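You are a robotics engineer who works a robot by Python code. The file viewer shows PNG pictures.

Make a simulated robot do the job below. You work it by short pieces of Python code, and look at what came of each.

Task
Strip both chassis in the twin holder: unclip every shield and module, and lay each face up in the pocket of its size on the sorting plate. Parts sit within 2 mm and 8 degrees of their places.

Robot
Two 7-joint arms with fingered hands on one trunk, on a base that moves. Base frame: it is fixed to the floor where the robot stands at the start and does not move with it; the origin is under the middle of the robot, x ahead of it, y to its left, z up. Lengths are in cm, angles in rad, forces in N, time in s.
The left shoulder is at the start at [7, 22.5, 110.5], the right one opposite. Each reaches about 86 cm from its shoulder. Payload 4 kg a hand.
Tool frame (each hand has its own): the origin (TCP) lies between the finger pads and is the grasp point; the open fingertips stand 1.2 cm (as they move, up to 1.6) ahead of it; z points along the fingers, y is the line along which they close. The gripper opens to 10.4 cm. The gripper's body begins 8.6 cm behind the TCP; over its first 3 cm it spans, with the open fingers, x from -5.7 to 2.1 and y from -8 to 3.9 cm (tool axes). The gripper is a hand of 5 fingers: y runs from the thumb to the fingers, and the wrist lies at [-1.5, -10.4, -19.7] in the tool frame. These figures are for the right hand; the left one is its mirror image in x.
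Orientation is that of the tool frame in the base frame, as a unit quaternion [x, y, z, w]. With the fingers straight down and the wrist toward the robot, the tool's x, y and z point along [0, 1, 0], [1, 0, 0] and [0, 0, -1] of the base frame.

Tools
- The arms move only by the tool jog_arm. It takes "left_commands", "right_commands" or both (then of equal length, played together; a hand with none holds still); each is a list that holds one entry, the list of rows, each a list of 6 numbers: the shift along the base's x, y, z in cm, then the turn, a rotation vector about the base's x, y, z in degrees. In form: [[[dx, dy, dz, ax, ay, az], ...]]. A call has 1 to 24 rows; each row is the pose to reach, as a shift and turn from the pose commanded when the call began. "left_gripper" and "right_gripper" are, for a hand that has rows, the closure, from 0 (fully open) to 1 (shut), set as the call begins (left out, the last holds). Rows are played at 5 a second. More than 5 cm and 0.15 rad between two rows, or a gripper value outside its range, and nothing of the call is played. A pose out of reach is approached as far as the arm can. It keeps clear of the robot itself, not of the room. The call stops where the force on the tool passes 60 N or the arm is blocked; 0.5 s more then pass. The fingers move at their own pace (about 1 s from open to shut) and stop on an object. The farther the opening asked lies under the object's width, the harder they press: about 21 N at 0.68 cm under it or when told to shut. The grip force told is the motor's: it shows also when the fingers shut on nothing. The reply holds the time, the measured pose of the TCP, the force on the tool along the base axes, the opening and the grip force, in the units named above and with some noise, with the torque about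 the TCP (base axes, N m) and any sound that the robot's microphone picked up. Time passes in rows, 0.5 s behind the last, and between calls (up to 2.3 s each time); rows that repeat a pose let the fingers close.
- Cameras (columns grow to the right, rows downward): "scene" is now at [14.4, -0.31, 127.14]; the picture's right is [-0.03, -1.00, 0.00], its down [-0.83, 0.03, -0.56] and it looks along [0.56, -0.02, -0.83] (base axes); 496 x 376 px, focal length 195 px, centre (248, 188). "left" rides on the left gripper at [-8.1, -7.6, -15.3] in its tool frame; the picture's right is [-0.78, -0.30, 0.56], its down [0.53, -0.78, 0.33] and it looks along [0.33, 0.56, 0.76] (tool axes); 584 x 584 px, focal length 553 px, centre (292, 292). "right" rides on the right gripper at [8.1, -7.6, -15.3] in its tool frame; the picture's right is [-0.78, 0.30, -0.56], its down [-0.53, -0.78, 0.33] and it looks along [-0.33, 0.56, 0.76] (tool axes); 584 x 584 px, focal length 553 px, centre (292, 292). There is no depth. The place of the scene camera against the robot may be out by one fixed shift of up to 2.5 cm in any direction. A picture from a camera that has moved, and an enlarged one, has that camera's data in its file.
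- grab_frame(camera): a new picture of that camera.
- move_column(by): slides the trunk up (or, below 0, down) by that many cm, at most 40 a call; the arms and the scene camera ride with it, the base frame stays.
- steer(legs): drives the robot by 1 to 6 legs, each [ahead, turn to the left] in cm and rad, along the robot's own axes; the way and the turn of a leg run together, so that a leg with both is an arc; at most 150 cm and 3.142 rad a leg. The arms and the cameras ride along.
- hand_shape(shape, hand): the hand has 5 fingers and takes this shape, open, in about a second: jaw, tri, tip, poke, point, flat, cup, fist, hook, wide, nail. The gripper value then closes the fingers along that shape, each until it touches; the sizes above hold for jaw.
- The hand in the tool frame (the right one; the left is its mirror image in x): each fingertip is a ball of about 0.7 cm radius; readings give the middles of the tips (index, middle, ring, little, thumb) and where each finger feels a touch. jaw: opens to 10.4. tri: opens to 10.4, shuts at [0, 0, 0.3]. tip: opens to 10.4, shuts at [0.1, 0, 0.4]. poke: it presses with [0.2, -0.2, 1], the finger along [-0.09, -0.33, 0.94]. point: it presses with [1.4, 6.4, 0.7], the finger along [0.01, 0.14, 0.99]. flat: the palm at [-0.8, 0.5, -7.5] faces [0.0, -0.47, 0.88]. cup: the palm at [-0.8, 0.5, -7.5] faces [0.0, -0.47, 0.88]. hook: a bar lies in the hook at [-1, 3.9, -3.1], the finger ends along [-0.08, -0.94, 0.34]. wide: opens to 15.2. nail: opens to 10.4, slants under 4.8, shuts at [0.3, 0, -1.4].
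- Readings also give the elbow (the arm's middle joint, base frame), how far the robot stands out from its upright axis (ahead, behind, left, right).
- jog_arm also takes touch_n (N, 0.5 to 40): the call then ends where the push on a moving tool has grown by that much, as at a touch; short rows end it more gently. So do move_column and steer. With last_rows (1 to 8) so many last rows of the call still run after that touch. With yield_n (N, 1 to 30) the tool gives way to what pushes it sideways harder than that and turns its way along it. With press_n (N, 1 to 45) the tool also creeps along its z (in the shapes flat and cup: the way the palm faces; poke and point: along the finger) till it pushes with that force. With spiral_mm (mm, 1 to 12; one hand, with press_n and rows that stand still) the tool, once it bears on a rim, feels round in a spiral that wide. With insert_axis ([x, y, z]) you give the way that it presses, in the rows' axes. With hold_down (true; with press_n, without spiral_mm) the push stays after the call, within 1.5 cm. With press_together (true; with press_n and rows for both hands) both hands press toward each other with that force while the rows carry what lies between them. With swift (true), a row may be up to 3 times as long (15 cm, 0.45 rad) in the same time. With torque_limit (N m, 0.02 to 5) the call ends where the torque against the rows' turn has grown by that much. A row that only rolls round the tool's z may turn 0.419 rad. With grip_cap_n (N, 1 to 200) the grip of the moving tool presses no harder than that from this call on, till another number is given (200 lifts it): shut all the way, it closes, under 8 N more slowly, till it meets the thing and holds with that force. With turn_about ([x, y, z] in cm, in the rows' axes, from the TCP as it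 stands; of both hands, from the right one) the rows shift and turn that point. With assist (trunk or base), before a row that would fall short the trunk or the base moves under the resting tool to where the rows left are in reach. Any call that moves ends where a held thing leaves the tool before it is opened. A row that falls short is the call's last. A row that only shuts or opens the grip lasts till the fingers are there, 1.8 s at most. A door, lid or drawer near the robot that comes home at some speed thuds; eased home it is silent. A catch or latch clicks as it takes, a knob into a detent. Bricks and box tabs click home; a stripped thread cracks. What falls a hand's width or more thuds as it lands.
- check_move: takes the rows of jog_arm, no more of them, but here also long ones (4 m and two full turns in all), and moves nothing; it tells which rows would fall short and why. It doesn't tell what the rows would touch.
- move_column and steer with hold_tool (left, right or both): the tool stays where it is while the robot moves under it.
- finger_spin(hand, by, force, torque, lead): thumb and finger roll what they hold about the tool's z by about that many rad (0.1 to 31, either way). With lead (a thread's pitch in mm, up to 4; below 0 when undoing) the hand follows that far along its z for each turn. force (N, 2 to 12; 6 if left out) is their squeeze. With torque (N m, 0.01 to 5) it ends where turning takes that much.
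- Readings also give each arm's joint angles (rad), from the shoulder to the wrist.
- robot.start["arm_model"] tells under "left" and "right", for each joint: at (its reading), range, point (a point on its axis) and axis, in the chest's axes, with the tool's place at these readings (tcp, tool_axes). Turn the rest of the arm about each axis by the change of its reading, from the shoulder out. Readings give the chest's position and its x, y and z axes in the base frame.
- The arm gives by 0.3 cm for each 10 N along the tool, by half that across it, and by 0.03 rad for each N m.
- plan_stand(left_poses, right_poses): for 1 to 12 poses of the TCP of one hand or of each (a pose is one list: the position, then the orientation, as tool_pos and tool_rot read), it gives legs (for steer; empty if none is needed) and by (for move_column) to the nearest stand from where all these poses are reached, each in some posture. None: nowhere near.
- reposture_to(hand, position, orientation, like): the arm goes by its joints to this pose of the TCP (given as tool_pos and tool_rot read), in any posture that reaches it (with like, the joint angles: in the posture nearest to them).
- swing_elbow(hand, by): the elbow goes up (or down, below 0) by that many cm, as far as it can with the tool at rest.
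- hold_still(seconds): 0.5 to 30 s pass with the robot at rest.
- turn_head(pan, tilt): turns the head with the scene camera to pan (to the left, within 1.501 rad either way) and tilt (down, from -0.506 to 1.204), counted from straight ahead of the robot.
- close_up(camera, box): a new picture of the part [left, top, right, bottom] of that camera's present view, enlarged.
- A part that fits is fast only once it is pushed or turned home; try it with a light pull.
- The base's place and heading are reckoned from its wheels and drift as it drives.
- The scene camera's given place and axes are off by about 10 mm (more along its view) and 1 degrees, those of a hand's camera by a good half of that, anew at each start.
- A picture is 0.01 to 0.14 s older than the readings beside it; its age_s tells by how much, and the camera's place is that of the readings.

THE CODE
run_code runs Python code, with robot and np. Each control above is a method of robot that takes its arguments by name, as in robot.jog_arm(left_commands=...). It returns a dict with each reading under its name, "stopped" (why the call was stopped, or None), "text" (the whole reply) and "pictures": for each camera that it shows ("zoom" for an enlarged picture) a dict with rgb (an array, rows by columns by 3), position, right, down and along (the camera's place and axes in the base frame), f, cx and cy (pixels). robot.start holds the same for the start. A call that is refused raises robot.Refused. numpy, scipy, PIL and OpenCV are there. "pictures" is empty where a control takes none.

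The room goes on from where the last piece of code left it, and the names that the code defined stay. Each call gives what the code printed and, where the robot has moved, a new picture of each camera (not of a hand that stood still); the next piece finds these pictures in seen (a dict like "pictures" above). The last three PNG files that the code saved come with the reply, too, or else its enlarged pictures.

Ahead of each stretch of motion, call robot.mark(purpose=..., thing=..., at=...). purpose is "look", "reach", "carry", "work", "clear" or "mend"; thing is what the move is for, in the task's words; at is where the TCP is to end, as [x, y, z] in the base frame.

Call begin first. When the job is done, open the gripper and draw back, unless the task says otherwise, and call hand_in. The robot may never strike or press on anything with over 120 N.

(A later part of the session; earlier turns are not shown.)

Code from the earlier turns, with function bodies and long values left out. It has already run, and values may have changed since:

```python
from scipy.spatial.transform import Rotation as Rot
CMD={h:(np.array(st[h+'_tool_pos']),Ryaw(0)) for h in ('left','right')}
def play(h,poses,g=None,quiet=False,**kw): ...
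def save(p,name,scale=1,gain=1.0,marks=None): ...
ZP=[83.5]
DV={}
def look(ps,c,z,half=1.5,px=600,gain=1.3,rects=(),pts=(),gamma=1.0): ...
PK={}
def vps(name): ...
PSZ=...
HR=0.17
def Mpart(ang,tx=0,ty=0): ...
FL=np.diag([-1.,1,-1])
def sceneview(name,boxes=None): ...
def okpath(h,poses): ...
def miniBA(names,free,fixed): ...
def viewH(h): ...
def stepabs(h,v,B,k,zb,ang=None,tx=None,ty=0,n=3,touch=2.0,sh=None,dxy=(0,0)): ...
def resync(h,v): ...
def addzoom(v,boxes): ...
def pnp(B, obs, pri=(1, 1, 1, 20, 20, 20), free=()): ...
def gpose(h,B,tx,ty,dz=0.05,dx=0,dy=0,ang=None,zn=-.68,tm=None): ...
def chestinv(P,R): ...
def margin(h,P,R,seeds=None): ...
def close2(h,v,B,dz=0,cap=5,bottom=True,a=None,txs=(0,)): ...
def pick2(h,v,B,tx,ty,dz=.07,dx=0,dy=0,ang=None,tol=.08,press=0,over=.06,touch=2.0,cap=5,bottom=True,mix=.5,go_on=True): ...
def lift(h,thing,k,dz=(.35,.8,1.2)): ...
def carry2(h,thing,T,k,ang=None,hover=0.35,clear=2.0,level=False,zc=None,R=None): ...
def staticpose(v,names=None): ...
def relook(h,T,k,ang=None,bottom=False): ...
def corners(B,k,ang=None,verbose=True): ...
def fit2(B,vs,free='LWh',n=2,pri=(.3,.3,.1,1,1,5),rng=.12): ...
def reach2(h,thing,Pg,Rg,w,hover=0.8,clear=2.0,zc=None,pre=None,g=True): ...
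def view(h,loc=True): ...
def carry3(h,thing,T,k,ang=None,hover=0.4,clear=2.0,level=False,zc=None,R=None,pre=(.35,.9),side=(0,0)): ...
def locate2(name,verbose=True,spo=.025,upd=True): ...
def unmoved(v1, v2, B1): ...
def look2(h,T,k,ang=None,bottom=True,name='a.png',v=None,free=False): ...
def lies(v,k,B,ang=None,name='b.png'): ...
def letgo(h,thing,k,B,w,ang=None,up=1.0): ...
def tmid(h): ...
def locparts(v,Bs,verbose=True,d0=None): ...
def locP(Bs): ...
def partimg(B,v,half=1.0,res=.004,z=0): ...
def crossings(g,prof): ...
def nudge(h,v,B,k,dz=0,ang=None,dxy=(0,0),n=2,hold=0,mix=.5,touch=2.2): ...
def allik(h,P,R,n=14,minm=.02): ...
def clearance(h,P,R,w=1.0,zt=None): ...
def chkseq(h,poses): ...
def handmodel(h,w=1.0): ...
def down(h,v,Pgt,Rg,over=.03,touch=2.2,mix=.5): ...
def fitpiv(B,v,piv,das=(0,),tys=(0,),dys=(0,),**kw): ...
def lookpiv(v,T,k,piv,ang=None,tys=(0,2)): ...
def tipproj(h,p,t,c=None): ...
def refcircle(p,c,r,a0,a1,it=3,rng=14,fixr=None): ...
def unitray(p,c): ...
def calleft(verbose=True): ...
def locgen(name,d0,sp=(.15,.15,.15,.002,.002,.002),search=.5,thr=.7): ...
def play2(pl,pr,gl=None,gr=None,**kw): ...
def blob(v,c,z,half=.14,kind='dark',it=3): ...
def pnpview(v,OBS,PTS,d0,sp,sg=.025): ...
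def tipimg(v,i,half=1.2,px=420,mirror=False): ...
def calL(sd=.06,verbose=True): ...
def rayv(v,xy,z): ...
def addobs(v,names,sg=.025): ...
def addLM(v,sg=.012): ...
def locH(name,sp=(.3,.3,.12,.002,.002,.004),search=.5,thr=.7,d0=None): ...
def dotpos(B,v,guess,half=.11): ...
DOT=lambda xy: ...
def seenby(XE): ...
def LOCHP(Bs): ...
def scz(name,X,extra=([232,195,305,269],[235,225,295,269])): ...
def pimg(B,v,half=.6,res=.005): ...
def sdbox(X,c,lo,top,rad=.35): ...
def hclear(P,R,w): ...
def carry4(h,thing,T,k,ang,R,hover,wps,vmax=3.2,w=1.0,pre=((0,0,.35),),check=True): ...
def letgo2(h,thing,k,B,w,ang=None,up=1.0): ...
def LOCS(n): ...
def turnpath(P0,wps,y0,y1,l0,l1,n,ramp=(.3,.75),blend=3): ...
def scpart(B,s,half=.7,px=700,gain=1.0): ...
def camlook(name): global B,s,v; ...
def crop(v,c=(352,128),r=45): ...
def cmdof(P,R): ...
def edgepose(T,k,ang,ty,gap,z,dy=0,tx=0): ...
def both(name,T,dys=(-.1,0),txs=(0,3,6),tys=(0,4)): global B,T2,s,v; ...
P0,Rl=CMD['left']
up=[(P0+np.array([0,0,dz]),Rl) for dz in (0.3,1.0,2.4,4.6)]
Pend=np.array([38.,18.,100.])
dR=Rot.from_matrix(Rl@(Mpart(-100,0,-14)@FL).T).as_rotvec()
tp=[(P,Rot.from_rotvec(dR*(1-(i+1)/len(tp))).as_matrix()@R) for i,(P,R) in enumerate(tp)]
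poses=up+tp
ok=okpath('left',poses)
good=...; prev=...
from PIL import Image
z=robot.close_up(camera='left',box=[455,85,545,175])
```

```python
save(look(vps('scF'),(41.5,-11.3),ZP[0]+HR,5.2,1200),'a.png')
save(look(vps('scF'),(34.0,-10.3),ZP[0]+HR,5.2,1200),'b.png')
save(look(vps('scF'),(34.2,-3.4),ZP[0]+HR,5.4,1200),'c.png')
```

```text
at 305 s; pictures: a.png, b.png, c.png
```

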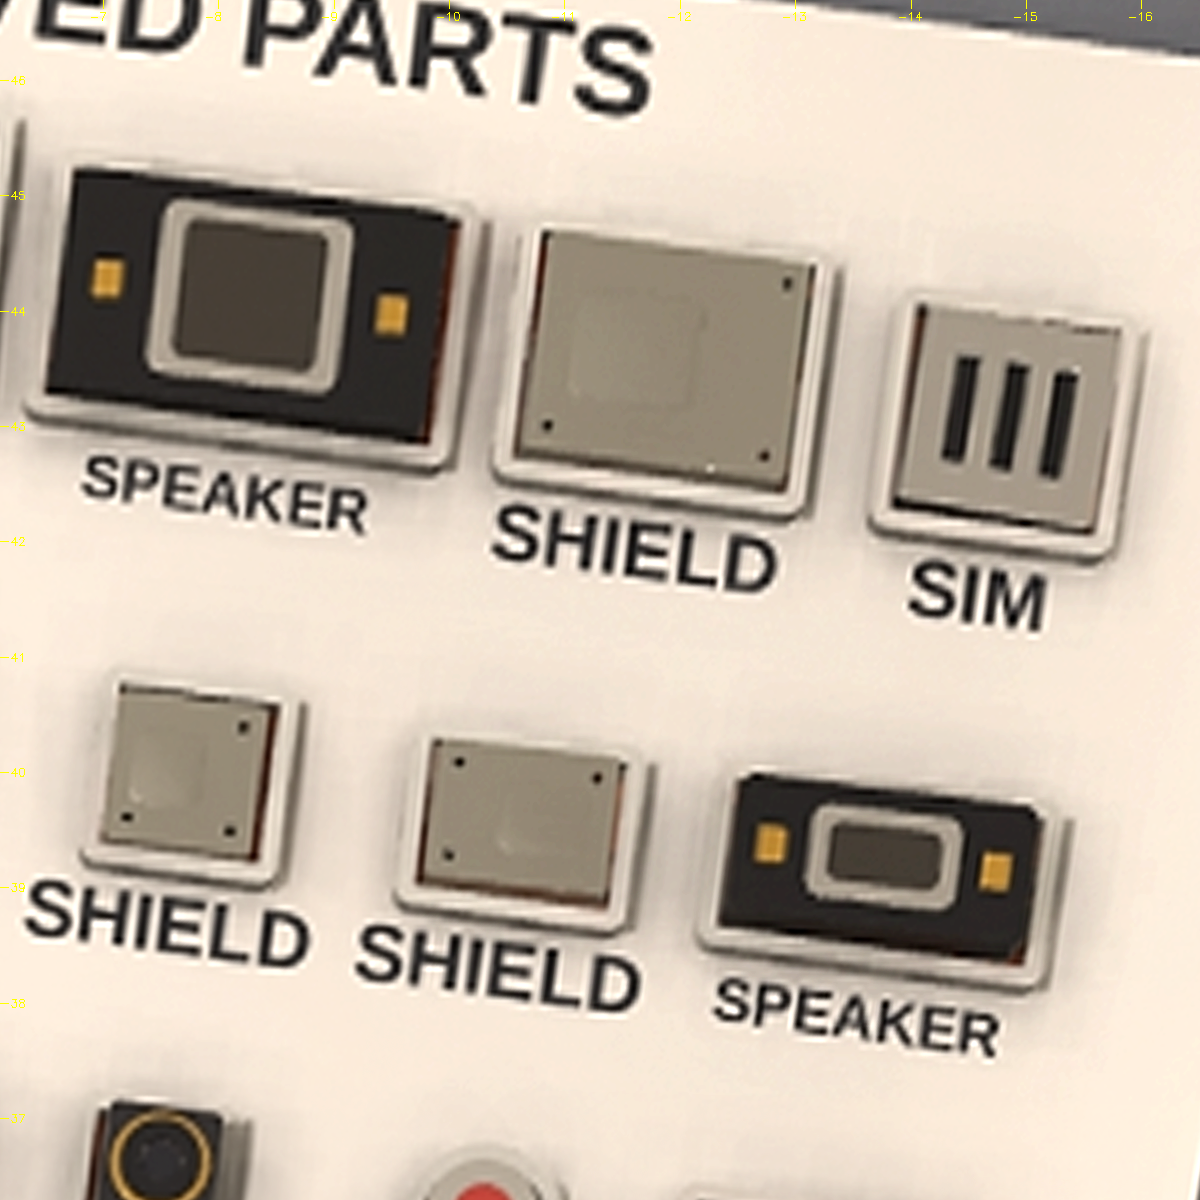

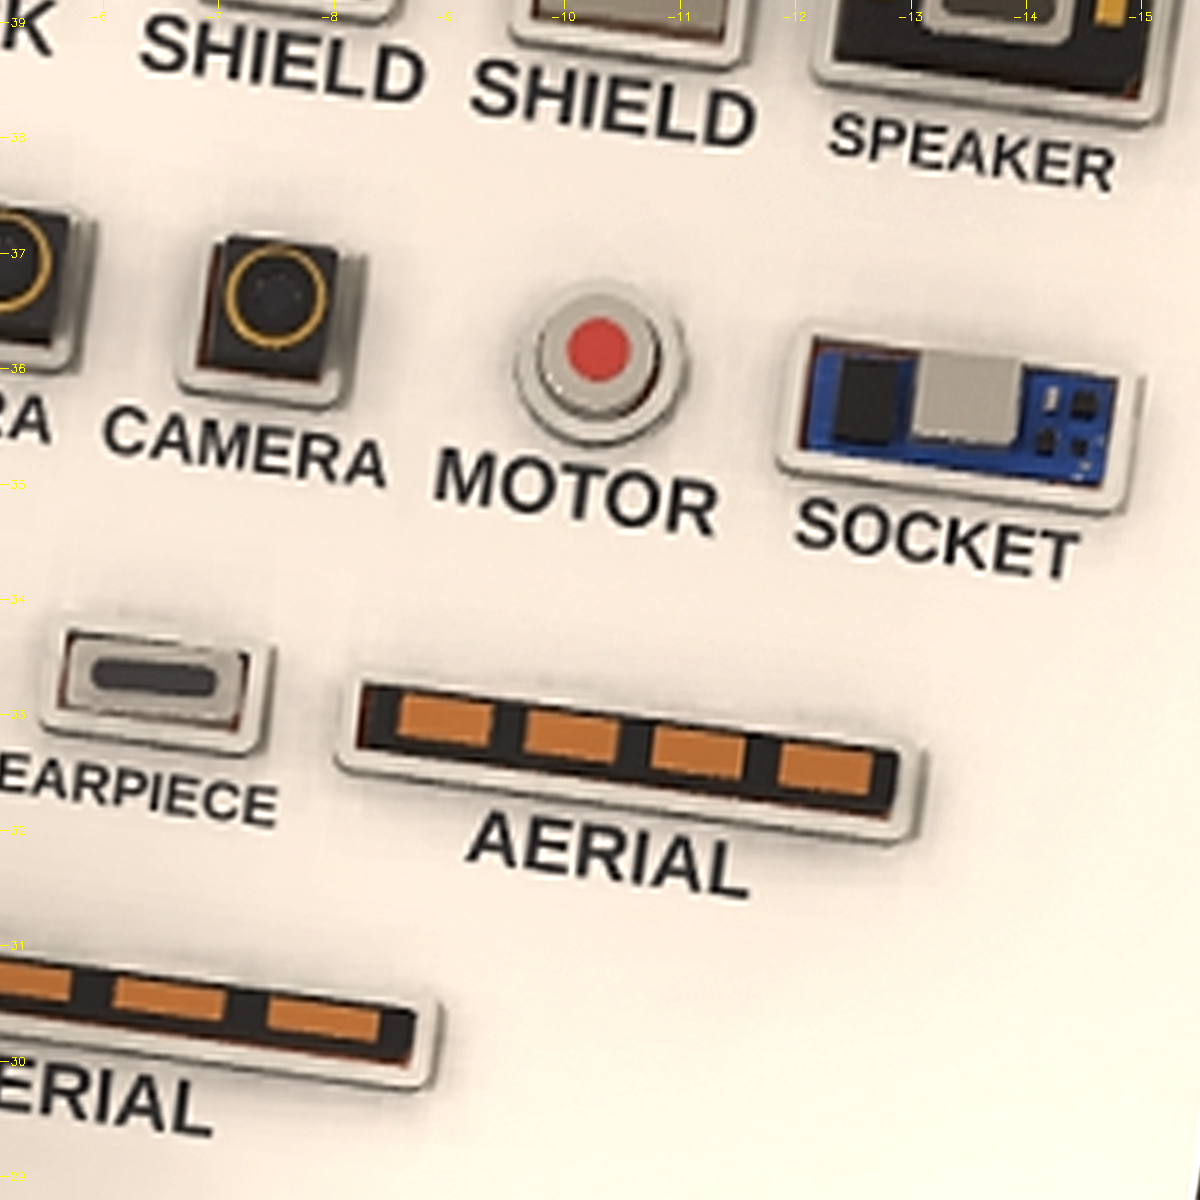

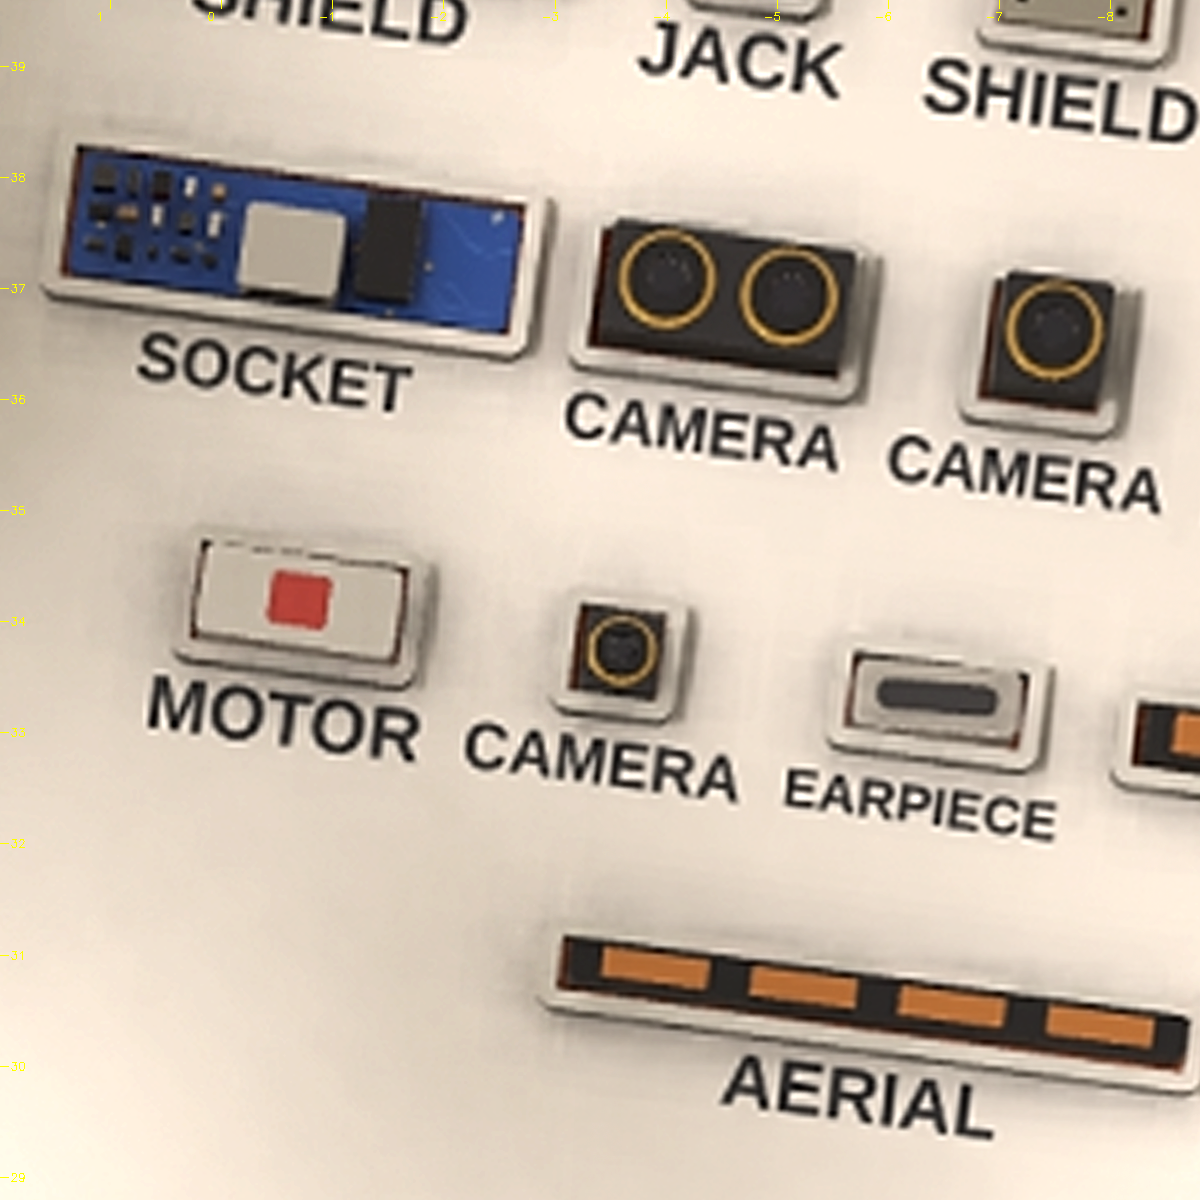

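```python
Pl,Rl=CMD['left'];Pr,Rr=CMD['right']
El=Pl+np.array([-1.5,5.,1.5]);Er=Pr+np.array([-4.,-1.,2.])
fr=[.12,.37,.63,.88,1.]
pl=[(Pl+(El-Pl)*f,Rl) for f in fr];pr=[(Pr+(Er-Pr)*f,Rr) for f in fr]
a,b=okpath('left',pl),okpath('right',pr);print(a,b,clearance('right',*pr[0],10.4))
if a[0] and b[0]:
    robot.mark(purpose='clear',thing='sorting plate',at=[float(v) for v in El])
    r=play2(pl,pr,0.0,0.0)
    print(r.get('stopped'))
z=robot.close_up(camera='scene',box=[160,165,310,280]);Image.fromarray(z['pictures']['zoom']['rgb']).save('a.png')
```

```text
(True, 'every row is in reach') (True, 'every row is in reach') (np.float64(3.71), 1, np.float64(9.0), 0)
t 306.7 stop None P [ 36.33  22.93 101.53] cmd-err [-0.17 -0.07  0.03] rot-err [-0.32 -0.13  0.03] F [0.2, -0.7, 0.5] w 9.98 gf 0.0 tips [-0.12, 5.45, 0.38] [-0.05, -6.0, 0.22] q [1.145, 1.532, -1.197, 2.477, 1.401, -0.908, 0.199]
   | left joints allow a turn about the tool's z of: [3.665, 0.0]
   | right joints allow a turn about the tool's z of: [5.236, -0.698]
t 306.7 stop None P [ 40.05 -37.85  98.19] cmd-err [0.05 0.15 0.19] rot-err [-0.03 -0.16  0.4 ] F [-0.7, 0.0, 0.5] w 9.94 gf 0.0 tips [-0.02, 5.88, 0.23] [-0.04, -5.96, 0.17] q [1.881, 1.655, -2.066, 2.412, -2.351, 1.236, -1.85]
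   | left joints allow a turn about the tool's z of: [3.665, 0.0]
   | right joints allow a turn about the tool's z of: [5.236, -0.698]
None
at 307 s; pictures: scene, right, left, a.png
```

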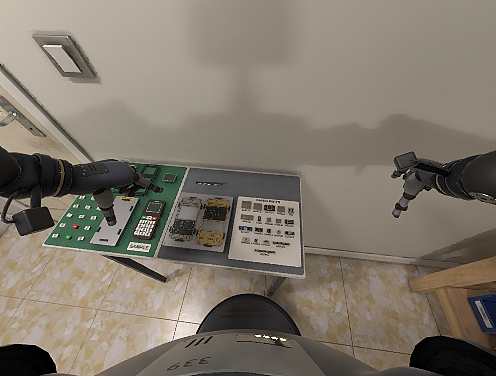

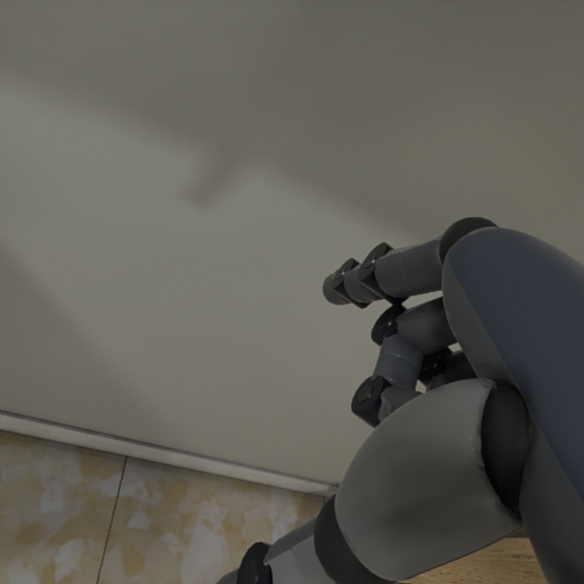

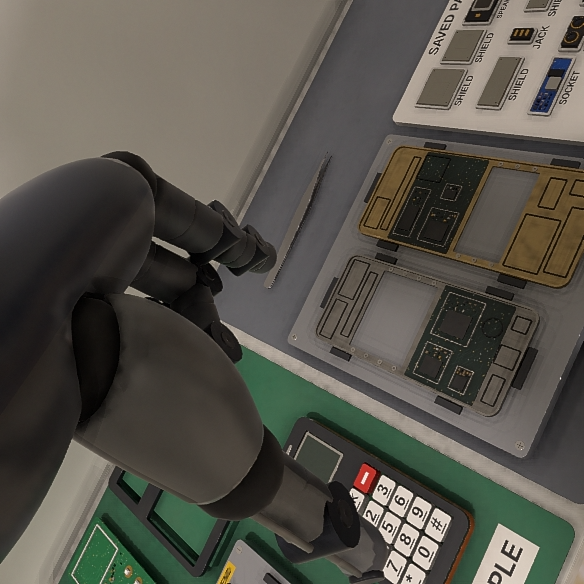

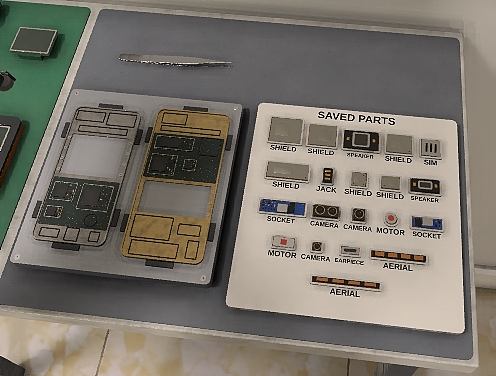

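Request:
hand_in()

```text
Handed in.
```

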